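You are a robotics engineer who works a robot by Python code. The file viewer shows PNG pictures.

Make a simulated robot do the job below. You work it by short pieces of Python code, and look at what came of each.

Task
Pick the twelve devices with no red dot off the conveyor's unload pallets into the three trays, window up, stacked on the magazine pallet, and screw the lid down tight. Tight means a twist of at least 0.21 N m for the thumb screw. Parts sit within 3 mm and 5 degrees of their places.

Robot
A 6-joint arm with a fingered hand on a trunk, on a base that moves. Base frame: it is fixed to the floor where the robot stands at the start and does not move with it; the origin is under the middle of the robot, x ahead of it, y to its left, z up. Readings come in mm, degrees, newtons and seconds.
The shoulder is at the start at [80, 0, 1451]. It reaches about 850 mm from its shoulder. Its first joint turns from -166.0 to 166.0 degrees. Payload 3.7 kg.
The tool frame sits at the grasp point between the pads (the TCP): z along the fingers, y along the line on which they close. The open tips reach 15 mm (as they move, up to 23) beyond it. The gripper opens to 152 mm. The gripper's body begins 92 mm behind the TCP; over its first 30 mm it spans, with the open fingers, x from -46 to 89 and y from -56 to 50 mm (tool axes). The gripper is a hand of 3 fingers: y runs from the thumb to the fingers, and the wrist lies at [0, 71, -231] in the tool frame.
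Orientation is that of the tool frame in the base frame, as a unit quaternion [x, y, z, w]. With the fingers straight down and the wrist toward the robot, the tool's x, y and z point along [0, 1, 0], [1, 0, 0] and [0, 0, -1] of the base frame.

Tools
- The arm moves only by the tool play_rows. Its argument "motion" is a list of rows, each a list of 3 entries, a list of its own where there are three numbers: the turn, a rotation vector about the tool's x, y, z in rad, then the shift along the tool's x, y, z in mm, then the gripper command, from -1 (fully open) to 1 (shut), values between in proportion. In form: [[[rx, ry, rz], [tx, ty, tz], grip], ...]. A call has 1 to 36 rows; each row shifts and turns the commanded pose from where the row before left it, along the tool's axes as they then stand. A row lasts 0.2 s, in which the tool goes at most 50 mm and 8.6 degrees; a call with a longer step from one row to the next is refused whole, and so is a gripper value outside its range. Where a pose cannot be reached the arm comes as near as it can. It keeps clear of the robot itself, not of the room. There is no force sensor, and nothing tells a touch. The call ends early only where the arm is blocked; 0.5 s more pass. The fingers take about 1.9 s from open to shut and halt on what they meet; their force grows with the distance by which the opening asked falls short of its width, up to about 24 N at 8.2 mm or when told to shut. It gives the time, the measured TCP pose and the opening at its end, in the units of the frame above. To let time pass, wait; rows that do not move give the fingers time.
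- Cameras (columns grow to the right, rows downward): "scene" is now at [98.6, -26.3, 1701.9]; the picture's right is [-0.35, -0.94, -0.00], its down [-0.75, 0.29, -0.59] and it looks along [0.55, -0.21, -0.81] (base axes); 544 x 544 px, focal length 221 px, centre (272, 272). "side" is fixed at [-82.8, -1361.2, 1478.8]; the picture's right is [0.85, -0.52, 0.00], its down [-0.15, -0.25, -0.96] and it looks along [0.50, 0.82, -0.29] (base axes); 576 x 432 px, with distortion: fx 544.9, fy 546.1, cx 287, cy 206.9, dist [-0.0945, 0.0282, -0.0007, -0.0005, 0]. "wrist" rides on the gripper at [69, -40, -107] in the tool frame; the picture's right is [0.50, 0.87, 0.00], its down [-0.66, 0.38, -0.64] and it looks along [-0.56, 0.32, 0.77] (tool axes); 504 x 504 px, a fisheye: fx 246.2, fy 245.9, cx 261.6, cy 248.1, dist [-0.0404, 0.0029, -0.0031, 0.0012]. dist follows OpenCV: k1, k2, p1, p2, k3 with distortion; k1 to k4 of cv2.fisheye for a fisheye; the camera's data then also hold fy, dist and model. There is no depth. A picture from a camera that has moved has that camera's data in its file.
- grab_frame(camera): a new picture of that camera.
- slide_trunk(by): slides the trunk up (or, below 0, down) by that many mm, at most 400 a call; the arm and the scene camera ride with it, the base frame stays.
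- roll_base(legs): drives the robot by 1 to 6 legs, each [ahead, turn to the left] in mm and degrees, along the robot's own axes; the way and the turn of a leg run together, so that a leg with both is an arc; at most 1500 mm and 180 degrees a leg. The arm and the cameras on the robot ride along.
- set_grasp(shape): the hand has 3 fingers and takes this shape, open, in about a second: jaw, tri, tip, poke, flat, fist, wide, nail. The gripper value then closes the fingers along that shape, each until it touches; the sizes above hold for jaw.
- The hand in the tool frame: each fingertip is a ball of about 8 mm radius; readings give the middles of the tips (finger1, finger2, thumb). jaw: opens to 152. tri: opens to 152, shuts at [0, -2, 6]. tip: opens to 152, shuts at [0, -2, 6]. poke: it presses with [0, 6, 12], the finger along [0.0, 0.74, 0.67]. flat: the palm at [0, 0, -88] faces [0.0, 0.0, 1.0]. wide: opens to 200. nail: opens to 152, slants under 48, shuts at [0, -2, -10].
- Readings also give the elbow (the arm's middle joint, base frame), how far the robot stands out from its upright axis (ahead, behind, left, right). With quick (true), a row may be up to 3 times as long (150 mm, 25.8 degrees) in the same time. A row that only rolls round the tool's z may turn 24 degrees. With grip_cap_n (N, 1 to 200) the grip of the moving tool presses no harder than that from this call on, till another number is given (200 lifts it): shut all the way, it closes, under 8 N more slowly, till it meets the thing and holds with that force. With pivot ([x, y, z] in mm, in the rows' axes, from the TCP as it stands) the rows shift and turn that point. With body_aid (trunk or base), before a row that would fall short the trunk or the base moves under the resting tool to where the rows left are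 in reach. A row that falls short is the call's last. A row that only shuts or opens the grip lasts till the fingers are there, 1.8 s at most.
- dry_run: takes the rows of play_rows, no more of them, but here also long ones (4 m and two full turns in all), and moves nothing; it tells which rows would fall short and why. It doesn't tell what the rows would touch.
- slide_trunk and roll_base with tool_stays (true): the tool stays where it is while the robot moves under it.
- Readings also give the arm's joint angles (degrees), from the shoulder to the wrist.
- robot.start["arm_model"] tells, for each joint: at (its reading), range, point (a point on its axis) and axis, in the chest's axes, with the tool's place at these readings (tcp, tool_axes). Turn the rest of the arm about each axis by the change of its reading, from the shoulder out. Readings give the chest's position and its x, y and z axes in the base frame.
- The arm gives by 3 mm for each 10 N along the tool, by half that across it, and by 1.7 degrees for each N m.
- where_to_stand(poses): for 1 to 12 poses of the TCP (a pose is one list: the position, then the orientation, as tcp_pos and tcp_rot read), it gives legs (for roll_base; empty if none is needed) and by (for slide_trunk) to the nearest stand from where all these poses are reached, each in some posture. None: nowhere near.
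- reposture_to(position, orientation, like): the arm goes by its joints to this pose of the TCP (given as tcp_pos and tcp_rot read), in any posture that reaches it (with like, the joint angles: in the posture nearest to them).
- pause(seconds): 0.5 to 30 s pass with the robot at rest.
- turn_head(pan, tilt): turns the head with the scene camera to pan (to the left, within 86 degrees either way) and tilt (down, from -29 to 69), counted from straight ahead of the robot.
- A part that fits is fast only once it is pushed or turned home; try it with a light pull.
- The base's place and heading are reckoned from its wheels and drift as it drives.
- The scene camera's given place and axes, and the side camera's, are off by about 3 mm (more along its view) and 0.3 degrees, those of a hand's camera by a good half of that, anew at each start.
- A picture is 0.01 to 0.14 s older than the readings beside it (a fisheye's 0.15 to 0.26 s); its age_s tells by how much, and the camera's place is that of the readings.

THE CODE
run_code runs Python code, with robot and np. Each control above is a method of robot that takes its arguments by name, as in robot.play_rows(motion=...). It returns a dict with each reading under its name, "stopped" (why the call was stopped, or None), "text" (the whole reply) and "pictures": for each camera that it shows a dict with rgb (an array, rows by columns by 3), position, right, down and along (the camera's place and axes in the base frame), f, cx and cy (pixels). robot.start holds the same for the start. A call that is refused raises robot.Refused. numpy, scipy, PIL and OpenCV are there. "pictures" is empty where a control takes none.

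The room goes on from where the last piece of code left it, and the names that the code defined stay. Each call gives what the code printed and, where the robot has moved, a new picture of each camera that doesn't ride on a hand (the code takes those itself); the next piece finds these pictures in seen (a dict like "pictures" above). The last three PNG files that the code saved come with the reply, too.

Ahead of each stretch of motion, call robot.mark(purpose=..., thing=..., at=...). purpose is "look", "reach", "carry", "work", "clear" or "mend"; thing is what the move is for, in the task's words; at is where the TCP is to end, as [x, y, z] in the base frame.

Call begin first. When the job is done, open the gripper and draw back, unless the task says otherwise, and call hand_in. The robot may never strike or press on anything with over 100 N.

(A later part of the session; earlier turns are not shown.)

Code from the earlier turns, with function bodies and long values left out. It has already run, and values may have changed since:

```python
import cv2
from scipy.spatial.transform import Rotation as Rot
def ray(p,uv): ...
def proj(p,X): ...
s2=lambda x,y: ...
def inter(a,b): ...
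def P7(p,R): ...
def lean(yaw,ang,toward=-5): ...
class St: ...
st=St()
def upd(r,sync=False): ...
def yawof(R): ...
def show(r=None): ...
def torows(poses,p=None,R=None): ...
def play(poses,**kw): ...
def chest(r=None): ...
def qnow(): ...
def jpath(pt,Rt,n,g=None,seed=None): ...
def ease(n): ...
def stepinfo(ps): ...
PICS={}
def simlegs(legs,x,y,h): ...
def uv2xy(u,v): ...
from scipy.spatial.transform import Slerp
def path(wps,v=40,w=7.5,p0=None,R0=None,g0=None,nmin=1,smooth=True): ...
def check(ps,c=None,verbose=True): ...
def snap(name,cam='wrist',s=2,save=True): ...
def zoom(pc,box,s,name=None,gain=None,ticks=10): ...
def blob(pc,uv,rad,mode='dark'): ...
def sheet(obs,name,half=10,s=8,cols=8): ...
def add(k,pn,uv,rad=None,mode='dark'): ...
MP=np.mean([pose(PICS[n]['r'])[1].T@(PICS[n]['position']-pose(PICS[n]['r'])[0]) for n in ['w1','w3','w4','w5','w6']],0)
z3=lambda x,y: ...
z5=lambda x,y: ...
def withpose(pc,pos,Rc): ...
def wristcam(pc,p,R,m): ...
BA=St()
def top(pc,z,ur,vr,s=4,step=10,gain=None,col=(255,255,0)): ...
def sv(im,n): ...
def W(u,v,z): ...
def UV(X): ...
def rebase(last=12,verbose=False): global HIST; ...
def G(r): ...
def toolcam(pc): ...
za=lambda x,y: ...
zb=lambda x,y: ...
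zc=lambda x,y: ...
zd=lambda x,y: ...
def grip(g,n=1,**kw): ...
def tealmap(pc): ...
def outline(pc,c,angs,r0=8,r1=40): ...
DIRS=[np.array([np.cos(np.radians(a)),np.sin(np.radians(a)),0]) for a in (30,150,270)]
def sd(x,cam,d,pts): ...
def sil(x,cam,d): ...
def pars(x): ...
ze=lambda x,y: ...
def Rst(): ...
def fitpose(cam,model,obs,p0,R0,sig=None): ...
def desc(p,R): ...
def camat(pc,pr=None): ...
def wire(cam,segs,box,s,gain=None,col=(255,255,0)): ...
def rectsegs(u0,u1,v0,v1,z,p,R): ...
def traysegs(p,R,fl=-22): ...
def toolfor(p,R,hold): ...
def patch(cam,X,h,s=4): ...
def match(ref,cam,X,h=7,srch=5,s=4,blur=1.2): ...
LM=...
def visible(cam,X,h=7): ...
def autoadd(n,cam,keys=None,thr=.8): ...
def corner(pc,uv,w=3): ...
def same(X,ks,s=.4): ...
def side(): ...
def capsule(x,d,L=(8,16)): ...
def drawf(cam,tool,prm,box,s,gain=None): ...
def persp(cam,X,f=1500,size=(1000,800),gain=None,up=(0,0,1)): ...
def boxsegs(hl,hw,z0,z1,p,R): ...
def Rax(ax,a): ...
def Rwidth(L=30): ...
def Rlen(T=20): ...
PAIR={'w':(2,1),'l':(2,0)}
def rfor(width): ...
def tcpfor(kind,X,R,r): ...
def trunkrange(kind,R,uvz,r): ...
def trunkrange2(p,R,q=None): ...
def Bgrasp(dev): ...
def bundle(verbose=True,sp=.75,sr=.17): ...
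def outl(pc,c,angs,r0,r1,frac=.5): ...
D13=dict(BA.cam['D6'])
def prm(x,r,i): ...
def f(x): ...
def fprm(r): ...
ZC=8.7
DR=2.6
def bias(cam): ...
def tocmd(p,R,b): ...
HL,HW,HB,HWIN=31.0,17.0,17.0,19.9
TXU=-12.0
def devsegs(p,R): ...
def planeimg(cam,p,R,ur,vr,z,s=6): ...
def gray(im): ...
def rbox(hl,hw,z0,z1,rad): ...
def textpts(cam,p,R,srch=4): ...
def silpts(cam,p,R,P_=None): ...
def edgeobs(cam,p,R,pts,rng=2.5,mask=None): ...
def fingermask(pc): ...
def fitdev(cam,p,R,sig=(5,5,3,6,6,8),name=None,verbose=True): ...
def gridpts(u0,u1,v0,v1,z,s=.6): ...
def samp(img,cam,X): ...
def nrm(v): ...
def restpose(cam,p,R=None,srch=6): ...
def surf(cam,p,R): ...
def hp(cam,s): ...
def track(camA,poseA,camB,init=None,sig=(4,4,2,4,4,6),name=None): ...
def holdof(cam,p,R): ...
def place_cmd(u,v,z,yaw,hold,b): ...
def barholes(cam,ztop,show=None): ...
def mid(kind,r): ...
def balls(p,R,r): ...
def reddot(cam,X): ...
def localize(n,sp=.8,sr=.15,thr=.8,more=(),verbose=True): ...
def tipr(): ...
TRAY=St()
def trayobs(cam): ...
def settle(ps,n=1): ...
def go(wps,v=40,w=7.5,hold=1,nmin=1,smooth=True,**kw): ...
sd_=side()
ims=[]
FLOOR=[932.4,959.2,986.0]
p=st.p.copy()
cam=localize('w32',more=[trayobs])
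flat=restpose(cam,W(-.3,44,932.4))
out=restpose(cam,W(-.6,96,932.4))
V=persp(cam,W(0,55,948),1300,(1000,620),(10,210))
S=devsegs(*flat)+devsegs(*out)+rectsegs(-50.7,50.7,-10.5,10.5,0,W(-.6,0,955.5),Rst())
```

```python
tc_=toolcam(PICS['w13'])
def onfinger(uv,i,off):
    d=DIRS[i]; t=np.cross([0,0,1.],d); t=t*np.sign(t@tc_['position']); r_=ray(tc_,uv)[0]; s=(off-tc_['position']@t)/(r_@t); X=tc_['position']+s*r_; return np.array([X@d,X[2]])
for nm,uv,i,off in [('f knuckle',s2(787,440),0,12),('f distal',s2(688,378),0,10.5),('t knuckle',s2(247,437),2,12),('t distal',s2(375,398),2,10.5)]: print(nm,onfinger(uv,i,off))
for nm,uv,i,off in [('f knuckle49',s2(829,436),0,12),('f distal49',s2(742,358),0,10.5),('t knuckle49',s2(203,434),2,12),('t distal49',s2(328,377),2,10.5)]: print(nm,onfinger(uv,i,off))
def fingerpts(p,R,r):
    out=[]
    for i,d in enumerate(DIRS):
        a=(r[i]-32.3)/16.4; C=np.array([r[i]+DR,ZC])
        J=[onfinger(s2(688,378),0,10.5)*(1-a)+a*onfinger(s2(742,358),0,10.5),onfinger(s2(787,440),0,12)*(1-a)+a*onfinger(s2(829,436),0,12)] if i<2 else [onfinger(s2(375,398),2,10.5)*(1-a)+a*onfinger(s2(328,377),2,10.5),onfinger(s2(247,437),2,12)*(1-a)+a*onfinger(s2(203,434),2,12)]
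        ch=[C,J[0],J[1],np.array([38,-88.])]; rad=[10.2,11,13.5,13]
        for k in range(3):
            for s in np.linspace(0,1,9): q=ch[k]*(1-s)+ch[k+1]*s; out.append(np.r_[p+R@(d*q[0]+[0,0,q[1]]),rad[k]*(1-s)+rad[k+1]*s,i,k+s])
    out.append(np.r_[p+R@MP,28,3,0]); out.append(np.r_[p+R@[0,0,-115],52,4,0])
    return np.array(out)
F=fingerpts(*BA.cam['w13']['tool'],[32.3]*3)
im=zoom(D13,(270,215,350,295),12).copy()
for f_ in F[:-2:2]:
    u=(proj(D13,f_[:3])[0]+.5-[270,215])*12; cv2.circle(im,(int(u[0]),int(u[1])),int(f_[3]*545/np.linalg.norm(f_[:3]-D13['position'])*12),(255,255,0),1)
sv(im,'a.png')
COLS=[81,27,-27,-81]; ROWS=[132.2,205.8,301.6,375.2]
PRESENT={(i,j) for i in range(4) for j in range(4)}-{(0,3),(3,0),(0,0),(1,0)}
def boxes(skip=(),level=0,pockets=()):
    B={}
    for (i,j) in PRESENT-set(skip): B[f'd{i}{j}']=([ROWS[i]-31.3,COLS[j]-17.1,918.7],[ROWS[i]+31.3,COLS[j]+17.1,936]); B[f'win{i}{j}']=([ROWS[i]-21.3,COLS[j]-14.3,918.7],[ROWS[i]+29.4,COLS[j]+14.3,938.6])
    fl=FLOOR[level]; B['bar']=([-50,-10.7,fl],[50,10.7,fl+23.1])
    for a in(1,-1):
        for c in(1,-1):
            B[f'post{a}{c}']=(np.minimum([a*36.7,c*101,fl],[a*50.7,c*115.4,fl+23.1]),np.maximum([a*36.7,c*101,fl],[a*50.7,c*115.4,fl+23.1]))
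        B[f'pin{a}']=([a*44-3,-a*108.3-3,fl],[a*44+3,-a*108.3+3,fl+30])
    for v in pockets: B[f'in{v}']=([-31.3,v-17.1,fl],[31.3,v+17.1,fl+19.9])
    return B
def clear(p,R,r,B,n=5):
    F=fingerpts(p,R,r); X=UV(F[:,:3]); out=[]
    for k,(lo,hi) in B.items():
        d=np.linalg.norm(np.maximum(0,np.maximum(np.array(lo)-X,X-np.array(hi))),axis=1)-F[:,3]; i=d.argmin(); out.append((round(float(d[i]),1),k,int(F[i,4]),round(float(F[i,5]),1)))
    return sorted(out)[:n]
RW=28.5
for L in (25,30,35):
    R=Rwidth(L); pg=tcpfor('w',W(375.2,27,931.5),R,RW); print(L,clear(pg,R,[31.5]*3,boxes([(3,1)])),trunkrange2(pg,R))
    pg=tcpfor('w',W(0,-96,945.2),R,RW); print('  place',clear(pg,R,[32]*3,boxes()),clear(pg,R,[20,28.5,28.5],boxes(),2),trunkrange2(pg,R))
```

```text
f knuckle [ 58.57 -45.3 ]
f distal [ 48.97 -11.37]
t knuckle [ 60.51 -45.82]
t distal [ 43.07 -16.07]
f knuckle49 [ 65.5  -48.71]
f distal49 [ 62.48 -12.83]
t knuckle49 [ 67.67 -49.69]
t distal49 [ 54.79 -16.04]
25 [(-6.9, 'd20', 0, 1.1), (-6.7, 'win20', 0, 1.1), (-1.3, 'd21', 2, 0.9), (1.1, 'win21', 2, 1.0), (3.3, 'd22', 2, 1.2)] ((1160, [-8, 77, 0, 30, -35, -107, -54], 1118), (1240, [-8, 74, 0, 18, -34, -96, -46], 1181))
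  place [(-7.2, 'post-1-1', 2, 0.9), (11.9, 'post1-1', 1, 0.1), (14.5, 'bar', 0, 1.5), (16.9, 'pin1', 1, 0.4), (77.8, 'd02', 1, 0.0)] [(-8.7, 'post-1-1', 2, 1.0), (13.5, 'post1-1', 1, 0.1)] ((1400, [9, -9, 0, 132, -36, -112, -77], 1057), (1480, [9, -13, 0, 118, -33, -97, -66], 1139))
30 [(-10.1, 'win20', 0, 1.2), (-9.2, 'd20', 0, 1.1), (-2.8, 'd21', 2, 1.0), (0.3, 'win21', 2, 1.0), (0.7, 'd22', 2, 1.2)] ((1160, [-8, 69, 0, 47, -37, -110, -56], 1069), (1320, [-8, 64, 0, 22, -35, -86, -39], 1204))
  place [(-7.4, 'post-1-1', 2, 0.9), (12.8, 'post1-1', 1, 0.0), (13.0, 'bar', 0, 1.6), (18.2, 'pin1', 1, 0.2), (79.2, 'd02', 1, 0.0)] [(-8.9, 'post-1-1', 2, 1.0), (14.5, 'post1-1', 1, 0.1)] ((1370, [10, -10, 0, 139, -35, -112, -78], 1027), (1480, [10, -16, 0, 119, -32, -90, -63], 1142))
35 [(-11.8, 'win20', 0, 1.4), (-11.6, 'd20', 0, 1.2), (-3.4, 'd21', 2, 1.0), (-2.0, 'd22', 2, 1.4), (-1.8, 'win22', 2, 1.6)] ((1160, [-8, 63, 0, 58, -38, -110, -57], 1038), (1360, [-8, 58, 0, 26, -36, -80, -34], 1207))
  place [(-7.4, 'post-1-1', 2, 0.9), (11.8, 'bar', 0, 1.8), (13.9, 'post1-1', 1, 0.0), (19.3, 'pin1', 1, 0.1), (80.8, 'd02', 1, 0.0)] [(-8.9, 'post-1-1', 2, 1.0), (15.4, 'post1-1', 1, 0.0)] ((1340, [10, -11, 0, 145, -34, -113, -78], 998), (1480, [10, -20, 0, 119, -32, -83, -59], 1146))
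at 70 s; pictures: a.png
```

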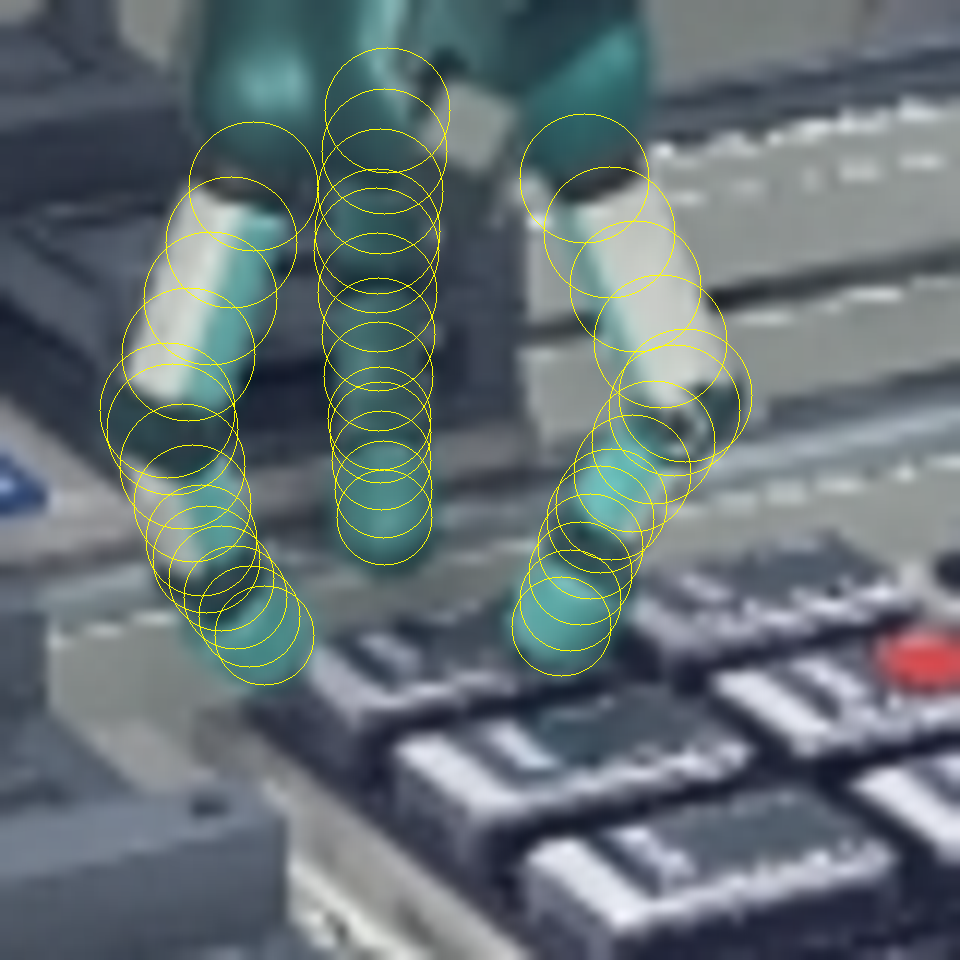

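```python
PAIR['w']=(2,0)
for L in (30,34,38,42):
    R=Rwidth(L); print('L',L)
    for j,skip in ((1,[(3,1)]),(1,[(3,1),(2,0)]),(2,[(3,1),(3,2),(2,0),(2,1)]),(3,[(3,1),(3,2),(3,3),(2,0),(2,1)])):
        pg=tcpfor('w',W(375.2,COLS[j],931.5),R,RW); tr=trunkrange2(pg,R) if len(skip)!=1 else None; print('  ',j,clear(pg,R,[31.5]*3,boxes(skip),4),tr and tr[1])
    pg=tcpfor('w',W(0,-96,945.2),R,RW); print('   place',clear(pg,R,[32]*3,boxes(),3),clear(pg,R,[28.5,20,28.5],boxes(),3),trunkrange2(pg,R)[0])
```

```text
L 30
   1 [(-5.5, 'd32', 2, 0.4), (-3.9, 'win32', 2, 0.5), (12.7, 'win20', 0, 1.4), (13.1, 'd20', 0, 1.4)] None
   1 [(-5.5, 'd32', 2, 0.4), (-3.9, 'win32', 2, 0.5), (14.8, 'win22', 2, 1.5), (15.6, 'd22', 2, 1.4)] (1250, [-6, 73, 0, 21, -34, -91, -44], 1183)
   2 [(-5.5, 'd33', 2, 0.4), (-3.9, 'win33', 2, 0.5), (14.8, 'win23', 2, 1.5), (15.6, 'd23', 2, 1.4)] (1280, [-1, 70, 0, 20, -34, -86, -47], 1197)
   3 [(12.7, 'win22', 0, 1.4), (13.1, 'd22', 0, 1.4), (23.8, 'd23', 2, 1.0), (25.8, 'win23', 2, 1.1)] (1280, [4, 70, 0, 20, -34, -83, -51], 1197)
   place [(1.9, 'pin1', 1, 0.0), (5.2, 'post1-1', 1, 0.0), (16.4, 'post-1-1', 2, 1.0)] [(0.4, 'post1-1', 1, 0.0), (2.1, 'pin1', 1, 0.0), (16.0, 'post-1-1', 2, 1.1)] (1370, [12, -5, 0, 137, -35, -114, -81], 1027)
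L 34
   1 [(-5.7, 'd32', 2, 0.4), (-4.2, 'win32', 2, 0.6), (10.2, 'win20', 0, 1.5), (10.7, 'd20', 0, 1.4)] None
   1 [(-5.7, 'd32', 2, 0.4), (-4.2, 'win32', 2, 0.6), (11.9, 'win22', 2, 1.5), (13.0, 'd22', 2, 1.4)] (1320, [-6, 66, 0, 21, -35, -82, -38], 1210)
   2 [(-5.7, 'd33', 2, 0.4), (-4.2, 'win33', 2, 0.6), (11.9, 'win23', 2, 1.5), (13.0, 'd23', 2, 1.4)] (1330, [-1, 62, 0, 25, -35, -80, -43], 1203)
   3 [(10.2, 'win22', 0, 1.5), (10.7, 'd22', 0, 1.4), (22.3, 'd23', 2, 1.1), (24.3, 'win23', 2, 1.1)] (1330, [4, 62, 0, 25, -34, -77, -48], 1203)
   place [(4.0, 'pin1', 1, 0.0), (8.1, 'post1-1', 1, 0.0), (15.1, 'post-1-1', 2, 1.1)] [(2.8, 'post1-1', 1, 0.0), (3.5, 'pin1', 1, 0.0), (14.5, 'post-1-1', 2, 1.1)] (1350, [13, -6, 0, 142, -34, -114, -81], 1006)
L 38
   1 [(-5.9, 'd32', 2, 0.5), (-4.6, 'win32', 2, 0.6), (7.5, 'win20', 0, 1.5), (8.4, 'd20', 0, 1.4)] None
   1 [(-5.9, 'd32', 2, 0.5), (-4.6, 'win32', 2, 0.6), (9.1, 'win22', 2, 1.5), (10.4, 'd22', 2, 1.5)] (1360, [-7, 61, 0, 21, -37, -76, -33], 1222)
   2 [(-5.9, 'd33', 2, 0.5), (-4.6, 'win33', 2, 0.6), (9.1, 'win23', 2, 1.5), (10.4, 'd23', 2, 1.5)] (1370, [-1, 58, 0, 24, -36, -73, -38], 1219)
   3 [(7.5, 'win22', 0, 1.5), (8.4, 'd22', 0, 1.4), (20.7, 'win13', 3, 0.0), (20.8, 'd23', 2, 1.1)] (1370, [4, 58, 0, 25, -36, -70, -42], 1219)
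   place [(6.3, 'pin1', 1, 0.0), (10.8, 'post1-1', 1, 0.0), (13.9, 'post-1-1', 2, 1.1)] [(5.2, 'post1-1', 1, 0.0), (5.3, 'pin1', 1, 0.0), (13.1, 'post-1-1', 2, 1.1)] (1340, [14, -8, 0, 145, -32, -111, -80], 997)
L 42
   1 [(-6.3, 'd32', 2, 0.5), (-5.0, 'win32', 2, 0.8), (4.9, 'win20', 0, 1.5), (5.8, 'd20', 0, 1.5)] None
   1 [(-6.3, 'd32', 2, 0.5), (-5.0, 'win32', 2, 0.8), (6.2, 'win22', 2, 1.6), (7.6, 'd22', 2, 1.5)] (1390, [-7, 57, 0, 20, -39, -69, -27], 1235)
   2 [(-6.3, 'd33', 2, 0.5), (-5.0, 'win33', 2, 0.8), (6.2, 'win23', 2, 1.6), (7.6, 'd23', 2, 1.5)] (1400, [-1, 55, 0, 22, -39, -66, -31], 1234)
   3 [(4.9, 'win22', 0, 1.5), (5.8, 'd22', 0, 1.5), (11.5, 'win13', 3, 0.0), (13.3, 'd13', 3, 0.0)] (1400, [4, 55, 0, 22, -38, -62, -36], 1234)
   place [(8.8, 'pin1', 1, 0.0), (12.8, 'post-1-1', 2, 1.1), (13.4, 'post1-1', 1, 0.0)] [(7.4, 'pin1', 1, 0.0), (7.7, 'post1-1', 1, 0.0), (11.9, 'post-1-1', 2, 1.1)] (1340, [15, -12, 0, 146, -30, -105, -76], 998)
at 70 s; pictures: none, as the robot has not moved
```

```python
TRAY.yaw=-.55; TRAY.c=np.array([-.6,-.2])
def trayobs(cam):
    out=[]
    for k,v in barholes(cam,TRAY.top).items():
        s=38.1 if k=='TF' else -38.1; out.append((k,W(TRAY.c[0]+s,TRAY.c[1]+s*np.radians(TRAY.yaw),TRAY.top),proj(cam,W(v[0],v[1],TRAY.top))[0]))
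    return out
def trunk(by,**kw):
    z0=st.r['trunk travel left (down, up)'][0]; r=robot.slide_trunk(by=float(by),**kw); upd(r); dz=z0-r['trunk travel left (down, up)'][0]
    if not kw.get('tool_stays'): st.p=st.p+[0,0,by if abs(dz-by)<1.5 else dz]
    print('trunk',dz,r['trunk travel left (down, up)']); show(); return r
R=Rwidth(35); pg=tcpfor('w',W(375.2,27+3.5,931.5),R,RW)
robot.mark(purpose='reach',thing='device',at=pg.tolist())
p=st.p.copy(); hi=pg+[0,0,24+135]
Rm=Slerp([0,1],Rot.from_matrix([st.R,R]))
wps=[(p+[0,0,14],None,None),(p+Rst()@[12,0,42],Rm(.05).as_matrix(),None),((p+hi)/2+[0,0,25],Rm(.5).as_matrix(),G(37)),(hi,R,G(32))]
ps=path(wps,[10,25,45,45],8); print(min(clear(p_,R_,[46-38*g_]*3,boxes(pockets=(44,96)),1)[0] for p_,R_,g_ in ps[1:]))
go(wps,[10,25,45,45],8,hold=0)
trunk(-135); snap('w33');
```

```text
(3.7, 'in44', 2, 0.0)
rows 15 maxerr 0.0 qmin [  -7.  -10.    0.   35.  -35.  -99. -142.] qmax [  3.  61.   0. 132.   1. -80. -43.] lowest elbow [ 168. -373. 1108.]
t 73.7 tcp [ 841.3 -410.8 1104.5] yaw 59.3 z [ 0.57 -0.05 -0.82] err [ 2.38 -1.51 -1.89] [ 0.23  0.03 -0.18] gap 50.1 stop None
  q [-6.7, 62.2, 0.0, 33.5, -35.0, -89.4, -42.5] chest [82.0, -367.5, 1451.2] tips [[28.2, 16.6, 5.7], [-28.0, 15.6, 6.6], [0.2, -33.2, 6.1]]
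trunk -135.0 [-676.0, 164.0]
t 76.0 tcp [ 840.5 -410.7  970.8] yaw 59.4 z [ 0.57 -0.05 -0.82] err [ 1.58 -1.41 -0.59] [ 0.09  0.06 -0.11] gap 50.1 stop None
  q [-6.7, 62.2, 0.0, 33.6, -35.0, -89.4, -42.6] chest [81.9, -366.3, 1316.6] tips [[28.2, 16.6, 5.7], [-28.0, 15.6, 6.6], [0.2, -33.2, 6.1]]
at 76 s; pictures: scene, side, w33.png
```

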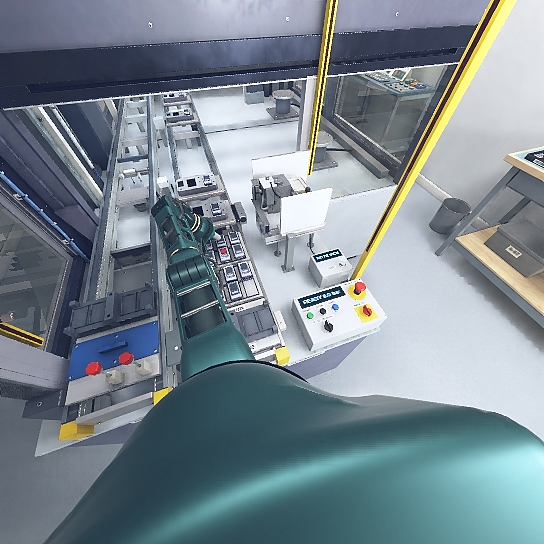

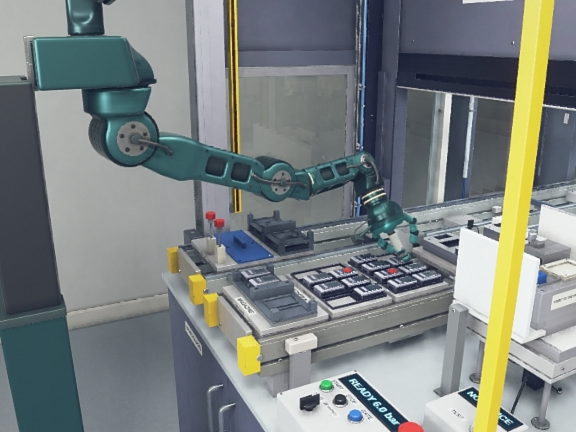

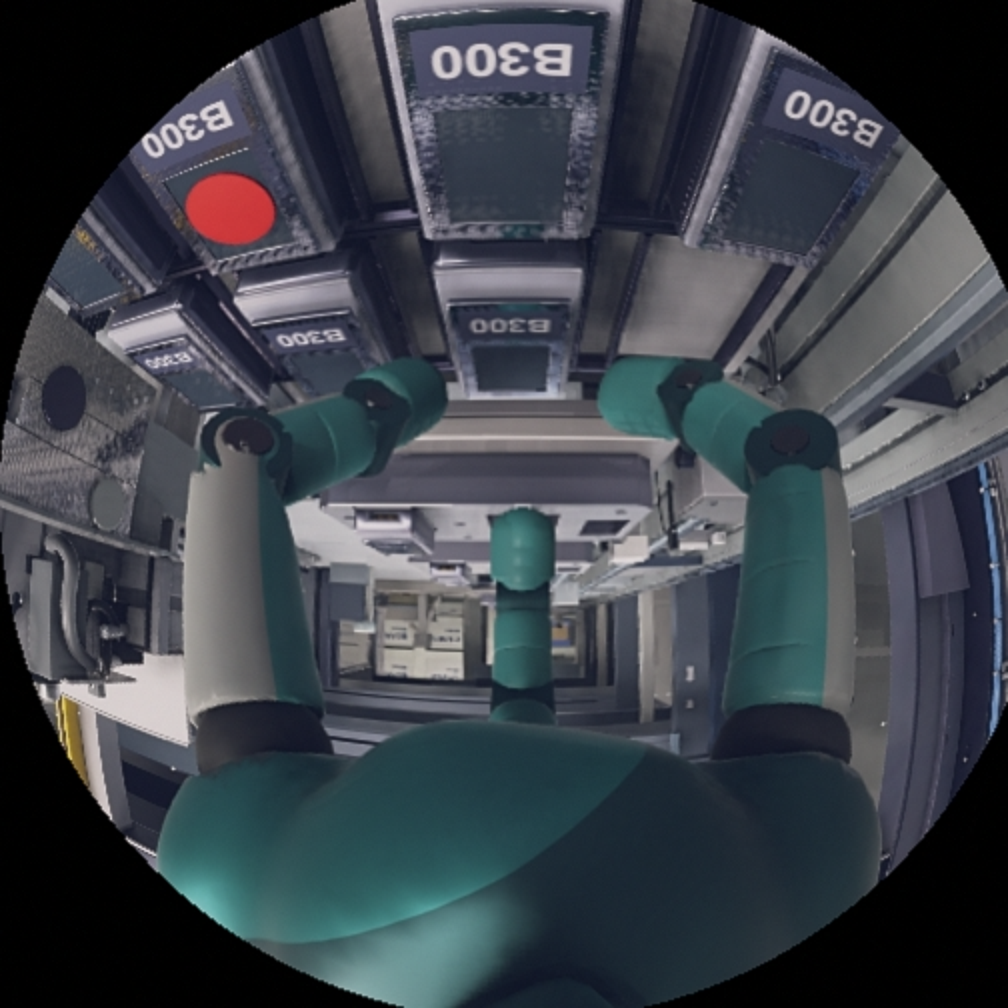

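```python
for n,ij in [('w20',(1,1)),('w13',(1,2)),('w13',(0,1)),('w4',(1,3)),('w13',(0,2))]: restpose(BA.cam[n],W(ROWS[ij[0]],COLS[ij[1]],918.7))
ROWS=[132.1,205.8,301.1,374.8]
MOVED=set()
def devobs(cam):
    out=[]; mask=fingermask(cam).astype(np.float32)
    for (i,j) in sorted(PRESENT-MOVED):
        p=W(ROWS[i],COLS[j],918.7); X=p+Rst()@[TXU,0,HWIN]
        if not visible(cam,X,7) or np.linalg.norm(X-cam['position'])>230: continue
        if samp(mask,cam,X+gridpts(-5,5,-10,10,0,2.5)@Rst().T).mean()>.15: continue
        for Xd,uv,s_ in textpts(cam,p,Rst(),4):
            if s_>.85: out.append((f'{i}{j}',p+Rst()@Xd,uv))
    return out
for k in ['d13','d22','d23']: LM.pop(k)
cam=localize('w33',more=[devobs],sp=1.2)
d0=restpose(cam,W(ROWS[3],27,918.7)); print(UV(balls(*cam['tool'],32.5)))
sv(top(cam,936,(270,430),(-60,110),6,gain=(0,200)),'a.png')
sd_=side(); sv(drawf(sd_,cam['tool'],fprm(32.5),(360,215,440,285),12),'c.png')
```

```text
rest uvz [205.71  27.15 918.7 ] rot(u,v,z) [ 0.    0.   -0.19] ncc 0.96 seen 1.00
rest uvz [205.7 -27.1 918.7] rot(u,v,z) [ 0.    0.   -0.07] ncc 0.97 seen 1.00
rest uvz [132.22  27.2  918.7 ] rot(u,v,z) [ 0.    0.   -0.05] ncc 0.94 seen 1.00
rest uvz [205.87 -81.37 918.7 ] rot(u,v,z) [ 0.    0.   -0.47] ncc 0.89 seen 1.00
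rest uvz [132.11 -27.06 918.7 ] rot(u,v,z) [ 0.    0.   -0.08] ncc 1.00 seen 1.00
w33 loc [ 1.7   0.84 -2.61  0.16 -0.28  0.35] [('R2', 0.8), ('21', 0.0), ('21', 0.2), ('31', 0.2), ('31', 0.2), ('32', 0.5), ('32', 0.5)] tool-cmd [ 3.28 -0.57 -3.2 ] [ 0.25 -0.22  0.24]
rest uvz [374.67  26.96 918.7 ] rot(u,v,z) [ 0.    0.   -0.32] ncc 0.96 seen 1.00
[[376.88  60.66 951.17]
 [420.03  30.3  981.37]
 [377.13  -0.13 950.88]]
at 76 s; pictures: a.png, c.png
```

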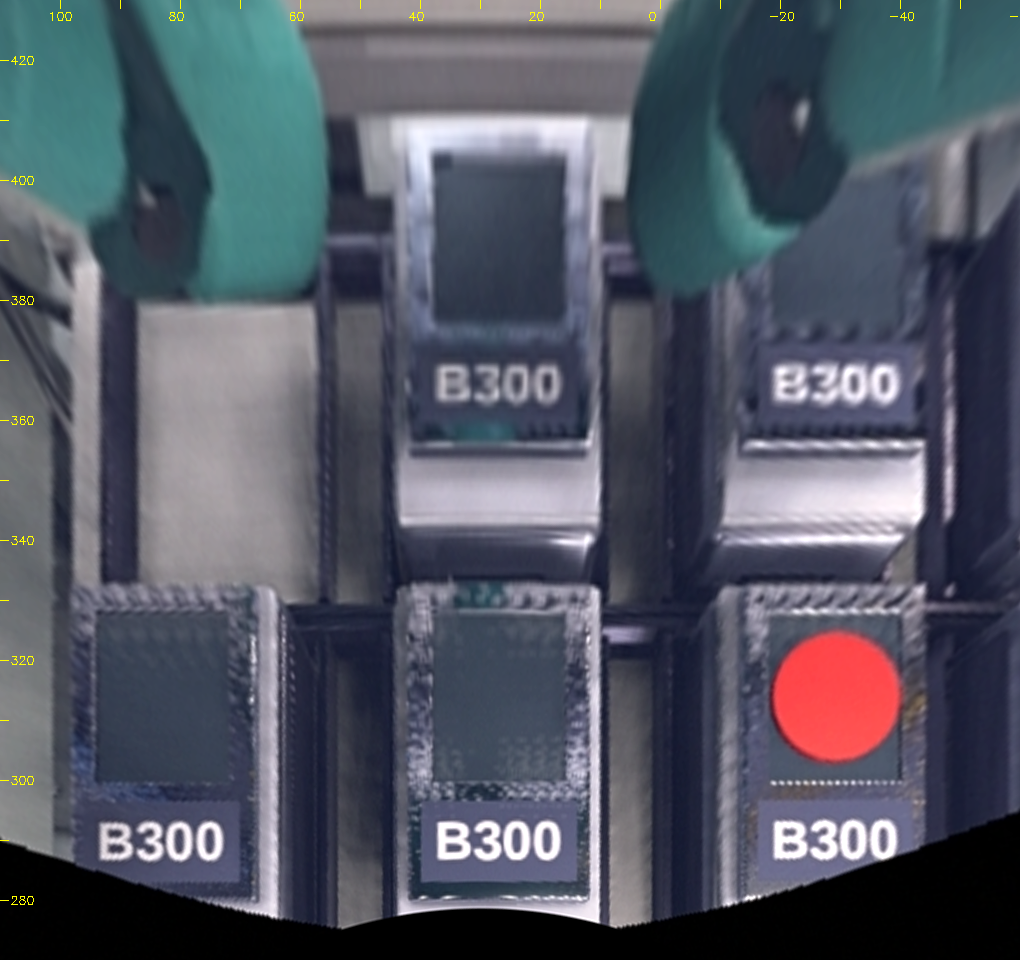

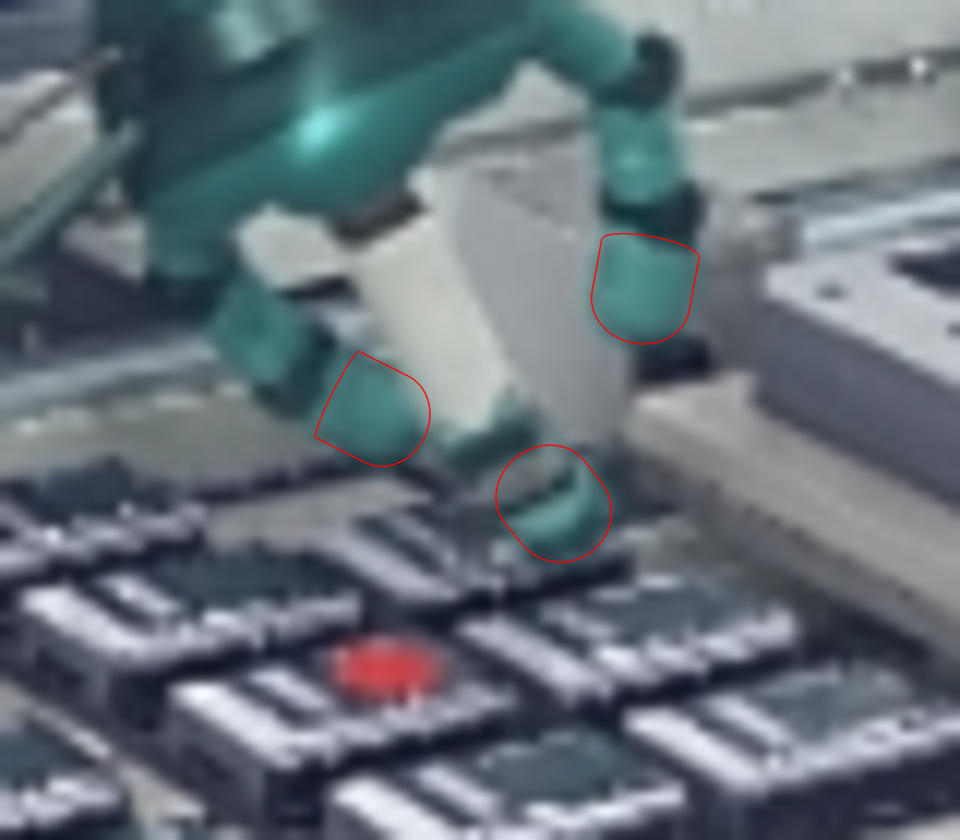

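```python
b=bias(cam); R=Rwidth(35); pg=tcpfor('w',d0[0]+Rst()@[0,3.9,13.5-.4],R,RW); print(UV(balls(pg,R,32.5)))
pt,Rt=tocmd(pg,R,b); ps=[(pt+[0,0,d],Rt,st.g) for d in (14,9,5,2.5,1,0,0)]; check(ps)
play(ps); show(); tipr(); snap('w34'); cam=localize('w34',more=[devobs],sp=1.2); d0=restpose(cam,d0[0]); restpose(cam,W(ROWS[3],-27,918.7)); print(UV(balls(*cam['tool'],32.5)))
```

```text
[[373.1   61.26 930.55]
 [416.23  30.86 960.75]
 [373.1    0.46 930.55]]
rows 7 maxerr 0.0 qmin [ -7.  60.   0.  33. -36. -90. -43.] qmax [ -7.  61.   0.  36. -35. -88. -41.] lowest elbow [ 475. -352. 1179.]
t 77.5 tcp [ 836.4 -410.2  950.8] yaw 59.3 z [ 0.57 -0.06 -0.82] err [ 1.25 -1.89 -0.09] [-0.05  0.11  0.03] gap 49.8 stop None
  q [-7.0, 61.3, 0.0, 31.2, -35.5, -87.1, -40.6] chest [81.5, -366.6, 1316.6] tips [[26.4, 15.6, 5.9], [-28.0, 15.6, 6.6], [0.2, -33.2, 6.1]]
   t 77.5 gap 49.8 r [30.66 32.05 33.2 ] z [5.9 6.6 6.1]
w34 loc [ 1.37  1.05 -2.88  0.01 -0.01  0.23] [('R2', 0.1), ('20', 0.1), ('20', 0.2), ('21', 0.2), ('21', 0.3), ('22', 0.1)] tool-cmd [ 2.62 -0.85 -2.97] [-0.04  0.1   0.26]
rest uvz [373.64  27.2  918.7 ] rot(u,v,z) [ 0.   0.  -1.8] ncc 0.64 seen 1.00
rest uvz [371.16 -28.33 918.7 ] rot(u,v,z) [0.   0.   7.94] ncc 0.54 seen 1.00
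[[372.37  60.83 930.66]
 [415.66  30.61 960.81]
 [372.39   0.04 931.  ]]
at 78 s; pictures: scene, side, w34.png
```

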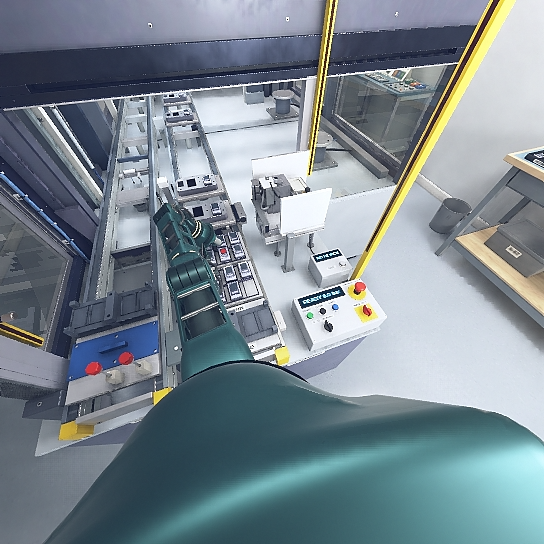

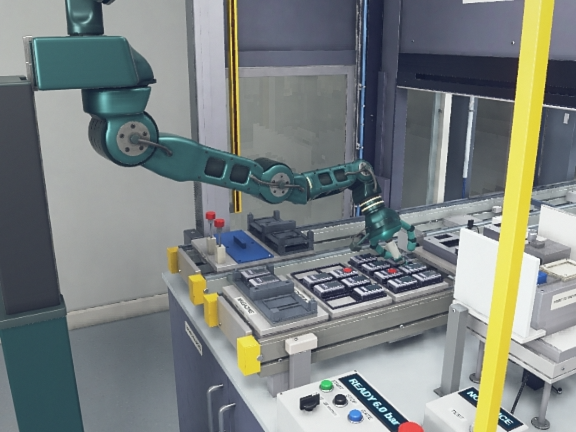

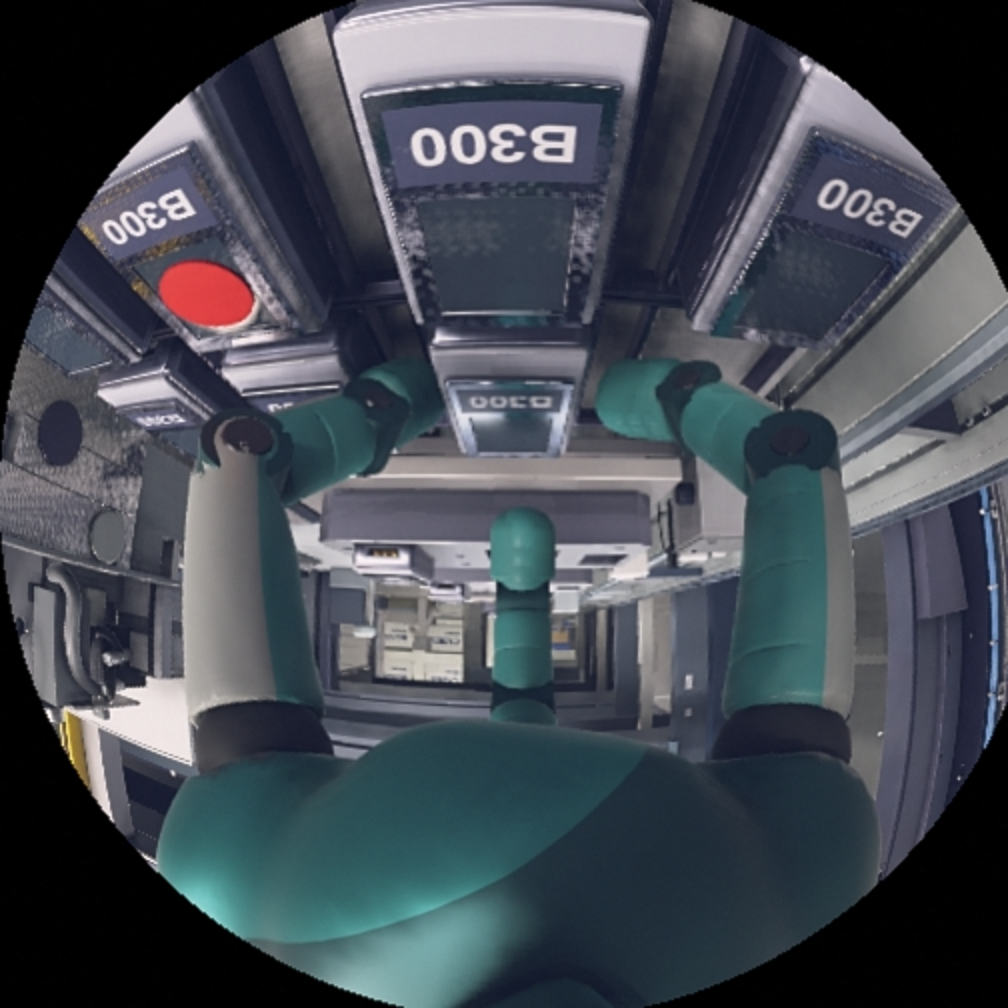

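```python
d0=(W(374.7,27,918.7),Rst())
p=st.p+Rst()@[.6,-1.0,.3]; play([(p,st.R,G(21))]*3,grip_cap_n=6); tipr(); snap('w35',save=False); cam=localize('w35',more=[devobs],sp=1.2)
d1=track(BA.cam['w34'],d0,cam,init=d0,sig=(1.5,2,1,2,2,2),name='b.png')
robot.mark(purpose='carry',thing='device',at=W(10,-96,960).tolist())
p=st.p.copy(); ps=[(p+[0,0,d],st.R,st.g) for d in (2,6,13,21,26,26)]; check(ps); play(ps); tipr(); snap('w36'); cam=localize('w36',more=[devobs],sp=1.2)
d2=track(BA.cam['w35'],d1,cam,sig=(1.5,2,1.5,3,3,3),name='a.png')
```

```text
t 78.5 gap 42.3 r [26.84 21.08 29.7 ] z [4.9 3.3 6.7]
w35 loc [ 1.27  0.58 -3.16 -0.01 -0.02  0.13] [('R2', 0.1), ('20', 0.1), ('20', 0.1), ('21', 0.2), ('21', 0.3), ('22', 0.1)] tool-cmd [ 2.21 -0.96 -5.35] [-0.06  0.19  0.27]
held uvz [374.79  26.99 919.56] rot(u,v,z) [-1.7   0.86 -0.08] moved in hand [ 0.29  0.38  0.85 -1.7   0.86 -0.08] ncc 0.82
rows 6 maxerr 0.0 qmin [ -7.  61.   0.  32. -35. -92. -44.] qmax [ -7.  61.   0.  38. -35. -88. -41.] lowest elbow [ 476. -353. 1180.]
   t 80.1 gap 41.6 r [26.84 21.08 29.7 ] z [4.9 3.3 6.7]
w36 loc [ 1.17  0.8  -3.72  0.04 -0.04  0.04] [('R2', 0.2), ('21', 0.1), ('21', 0.2)] tool-cmd [ 2.31 -0.64 -4.1 ] [-0.01  0.17  0.19]
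held uvz [375.31  27.68 946.43] rot(u,v,z) [0.17 1.63 0.92] moved in hand [ 0.62 -0.09 -0.37  1.83  0.8   1.07] ncc 0.73
at 80 s; pictures: scene, side, b.png, w36.png, a.png
```

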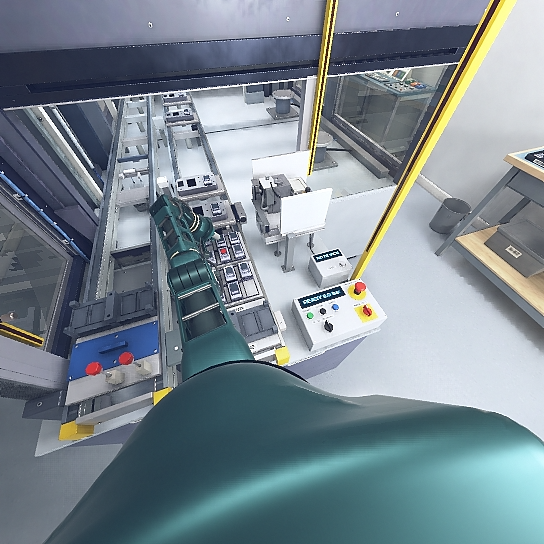

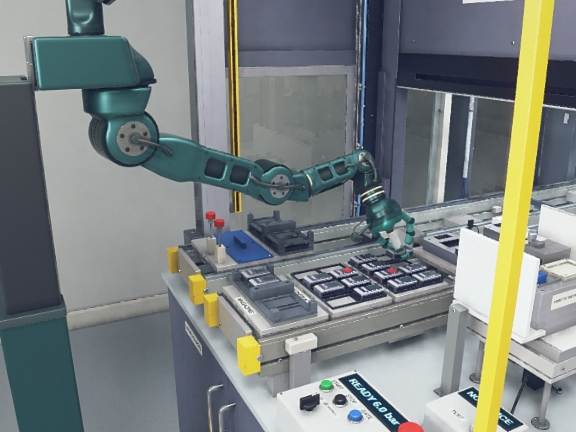

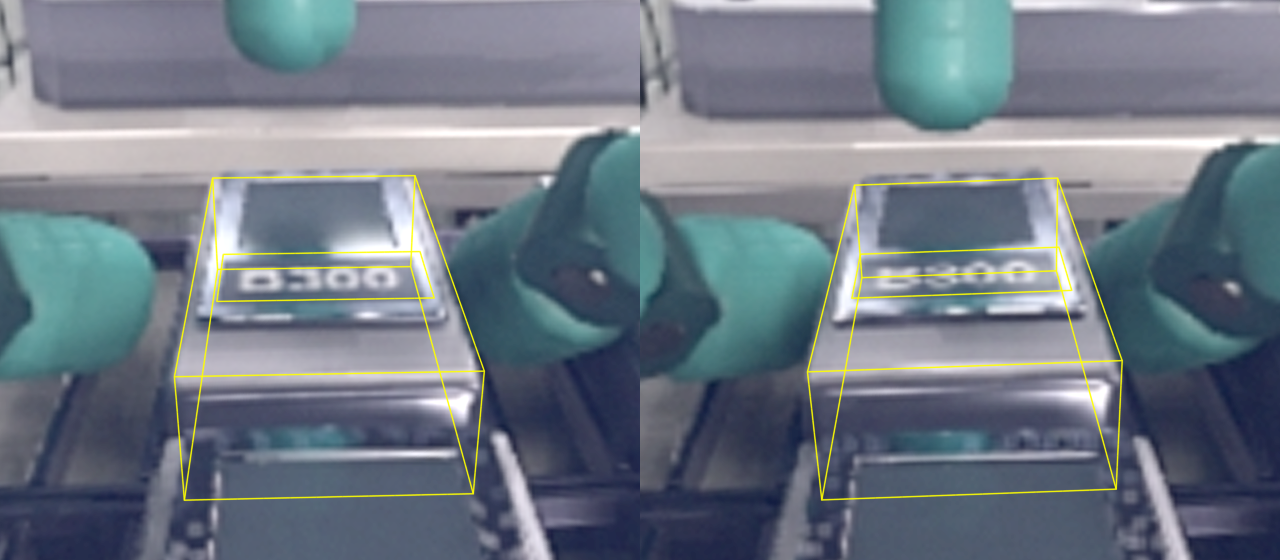

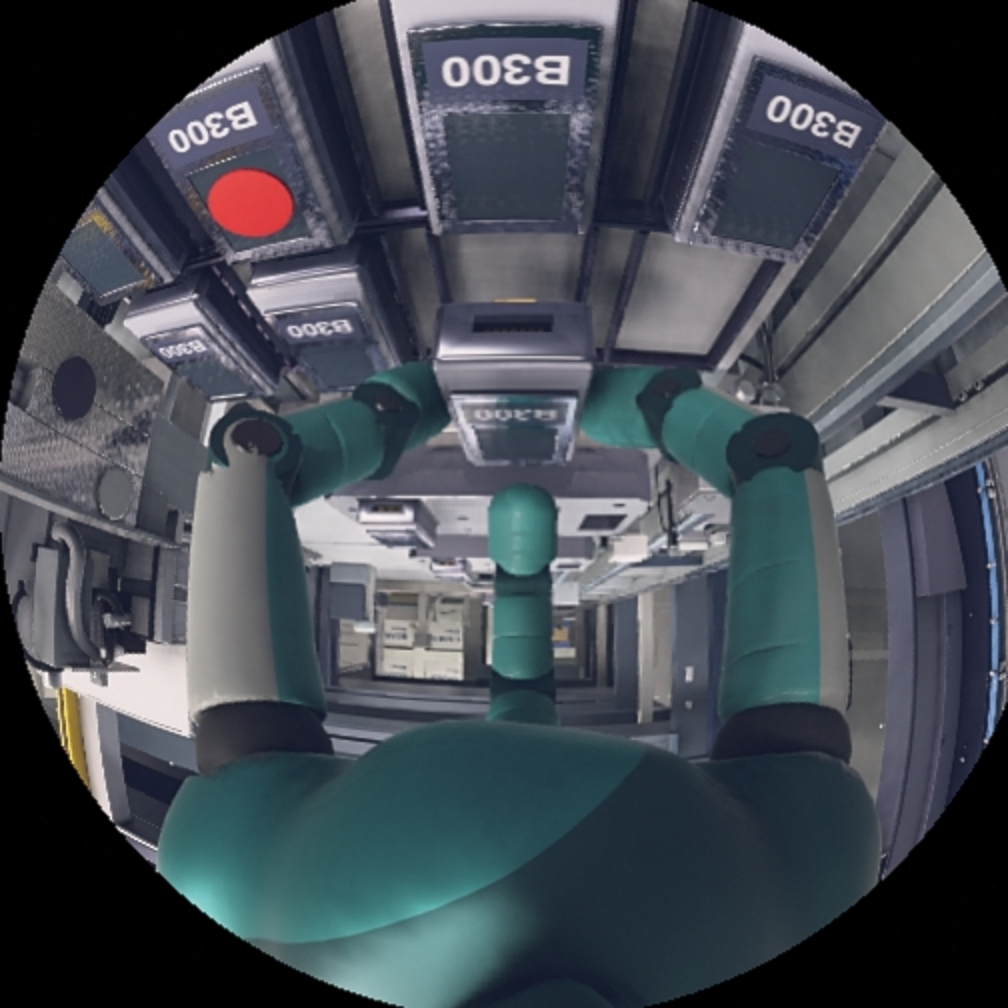

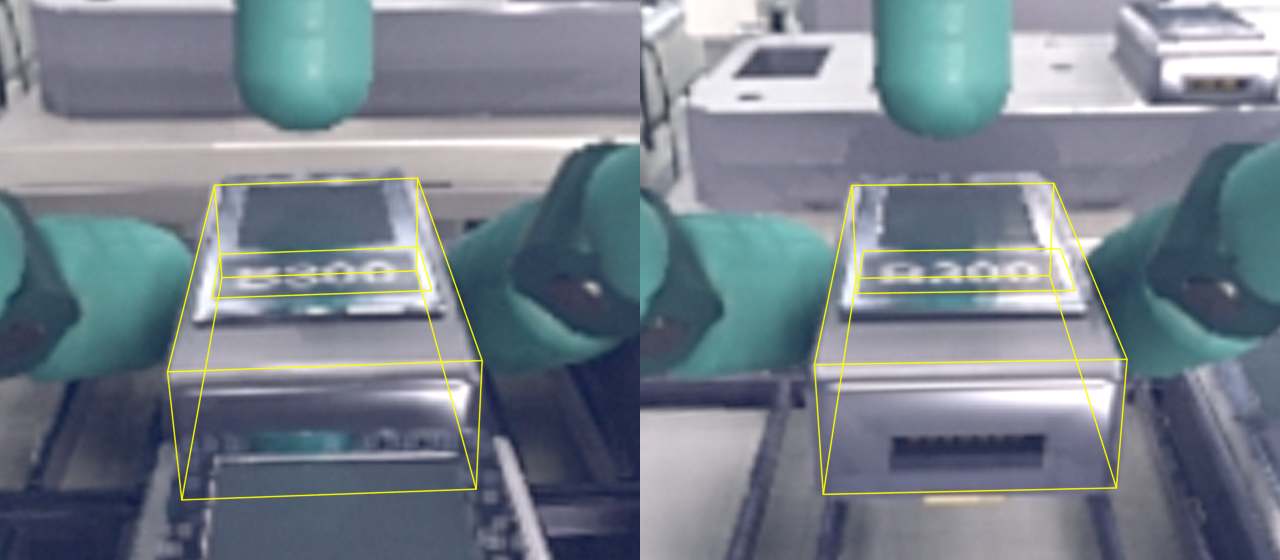

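```python
PRESENT.discard((3,1)); hold=holdof(cam,*d2); cam36=cam
trunk(120)
b=(np.array([1.5,0,-1.5]),bias(cam)[1])
def pocket(v): return TRAY.c[0]-v*np.radians(TRAY.yaw),TRAY.c[1]+v
pt,Rt=place_cmd(*pocket(-96),FLOOR[0]+10,TRAY.yaw,hold,b)
wps=[(pt+Rst()@[130,25,72],Rt,None),(pt+Rst()@[12,0,36],Rt,None),(pt+[0,0,14],Rt,None),(pt,Rt,None)]
go(wps,v=[45,40,18,9]); tipr(); snap('w37'); cam=localize('w37',more=[devobs,trayobs],sp=1.2); print(barholes(cam,TRAY.top))
d3=track(cam36,d2,cam,sig=(1,1.5,1.5,3,3,3),name='a.png')
sv(top(cam,932.4,(-70,70),(-130,20),6,gain=(20,180)),'b.png')
```

```text
trunk 120.0 [-796.0, 44.0]
t 82.0 tcp [ 836.  -410.3 1093.9] yaw 59.4 z [ 0.57 -0.06 -0.82] err [ 0.34 -0.94 -3.29] [0.06 0.17 0.18] gap 41.6 stop None
  q [-6.9, 60.6, 0.0, 37.9, -35.5, -92.0, -44.3] chest [82.2, -367.7, 1437.0] tips [[23.8, 12.4, 4.9], [-18.5, 10.1, 3.3], [0.3, -29.7, 6.7]]
rows 15 maxerr 0.0 qmin [  -6.  -16.    0.   51.  -38. -112.  -71.] qmax [ 12.  55.   0. 135. -32. -95. -48.] lowest elbow [ 170. -374. 1094.]
t 85.5 tcp [ 448.8 -501.1  969.4] yaw 58.1 z [ 0.59 -0.08 -0.81] err [-0.54 -1.43 -1.33] [ 0.07  0.23 -0.07] gap 41.5 stop None
  q [12.4, -15.4, 0.0, 130.1, -31.8, -94.8, -66.3] chest [81.9, -367.8, 1437.0] tips [[23.8, 12.4, 4.9], [-18.5, 10.1, 3.3], [0.3, -29.7, 6.7]]
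   t 85.5 gap 41.5 r [26.84 21.08 29.7 ] z [4.9 3.3 6.7]
w37 loc [ 0.56 -0.45 -0.53 -0.01  0.04  0.01] [('R1', 0.1), ('TN', 0.0)] tool-cmd [ 0.01 -1.88 -1.86] [ 0.05  0.27 -0.06]
{'TN': array([-38.77,   0.17,   0.96])}
held uvz [  -2.34 -101.13  941.41] rot(u,v,z) [-3.05  1.5  -5.96] moved in hand [ 0.9  -2.29 -0.66 -3.1   1.42 -5.16] ncc 0.43
at 86 s; pictures: scene, side, w37.png, a.png, b.png
```

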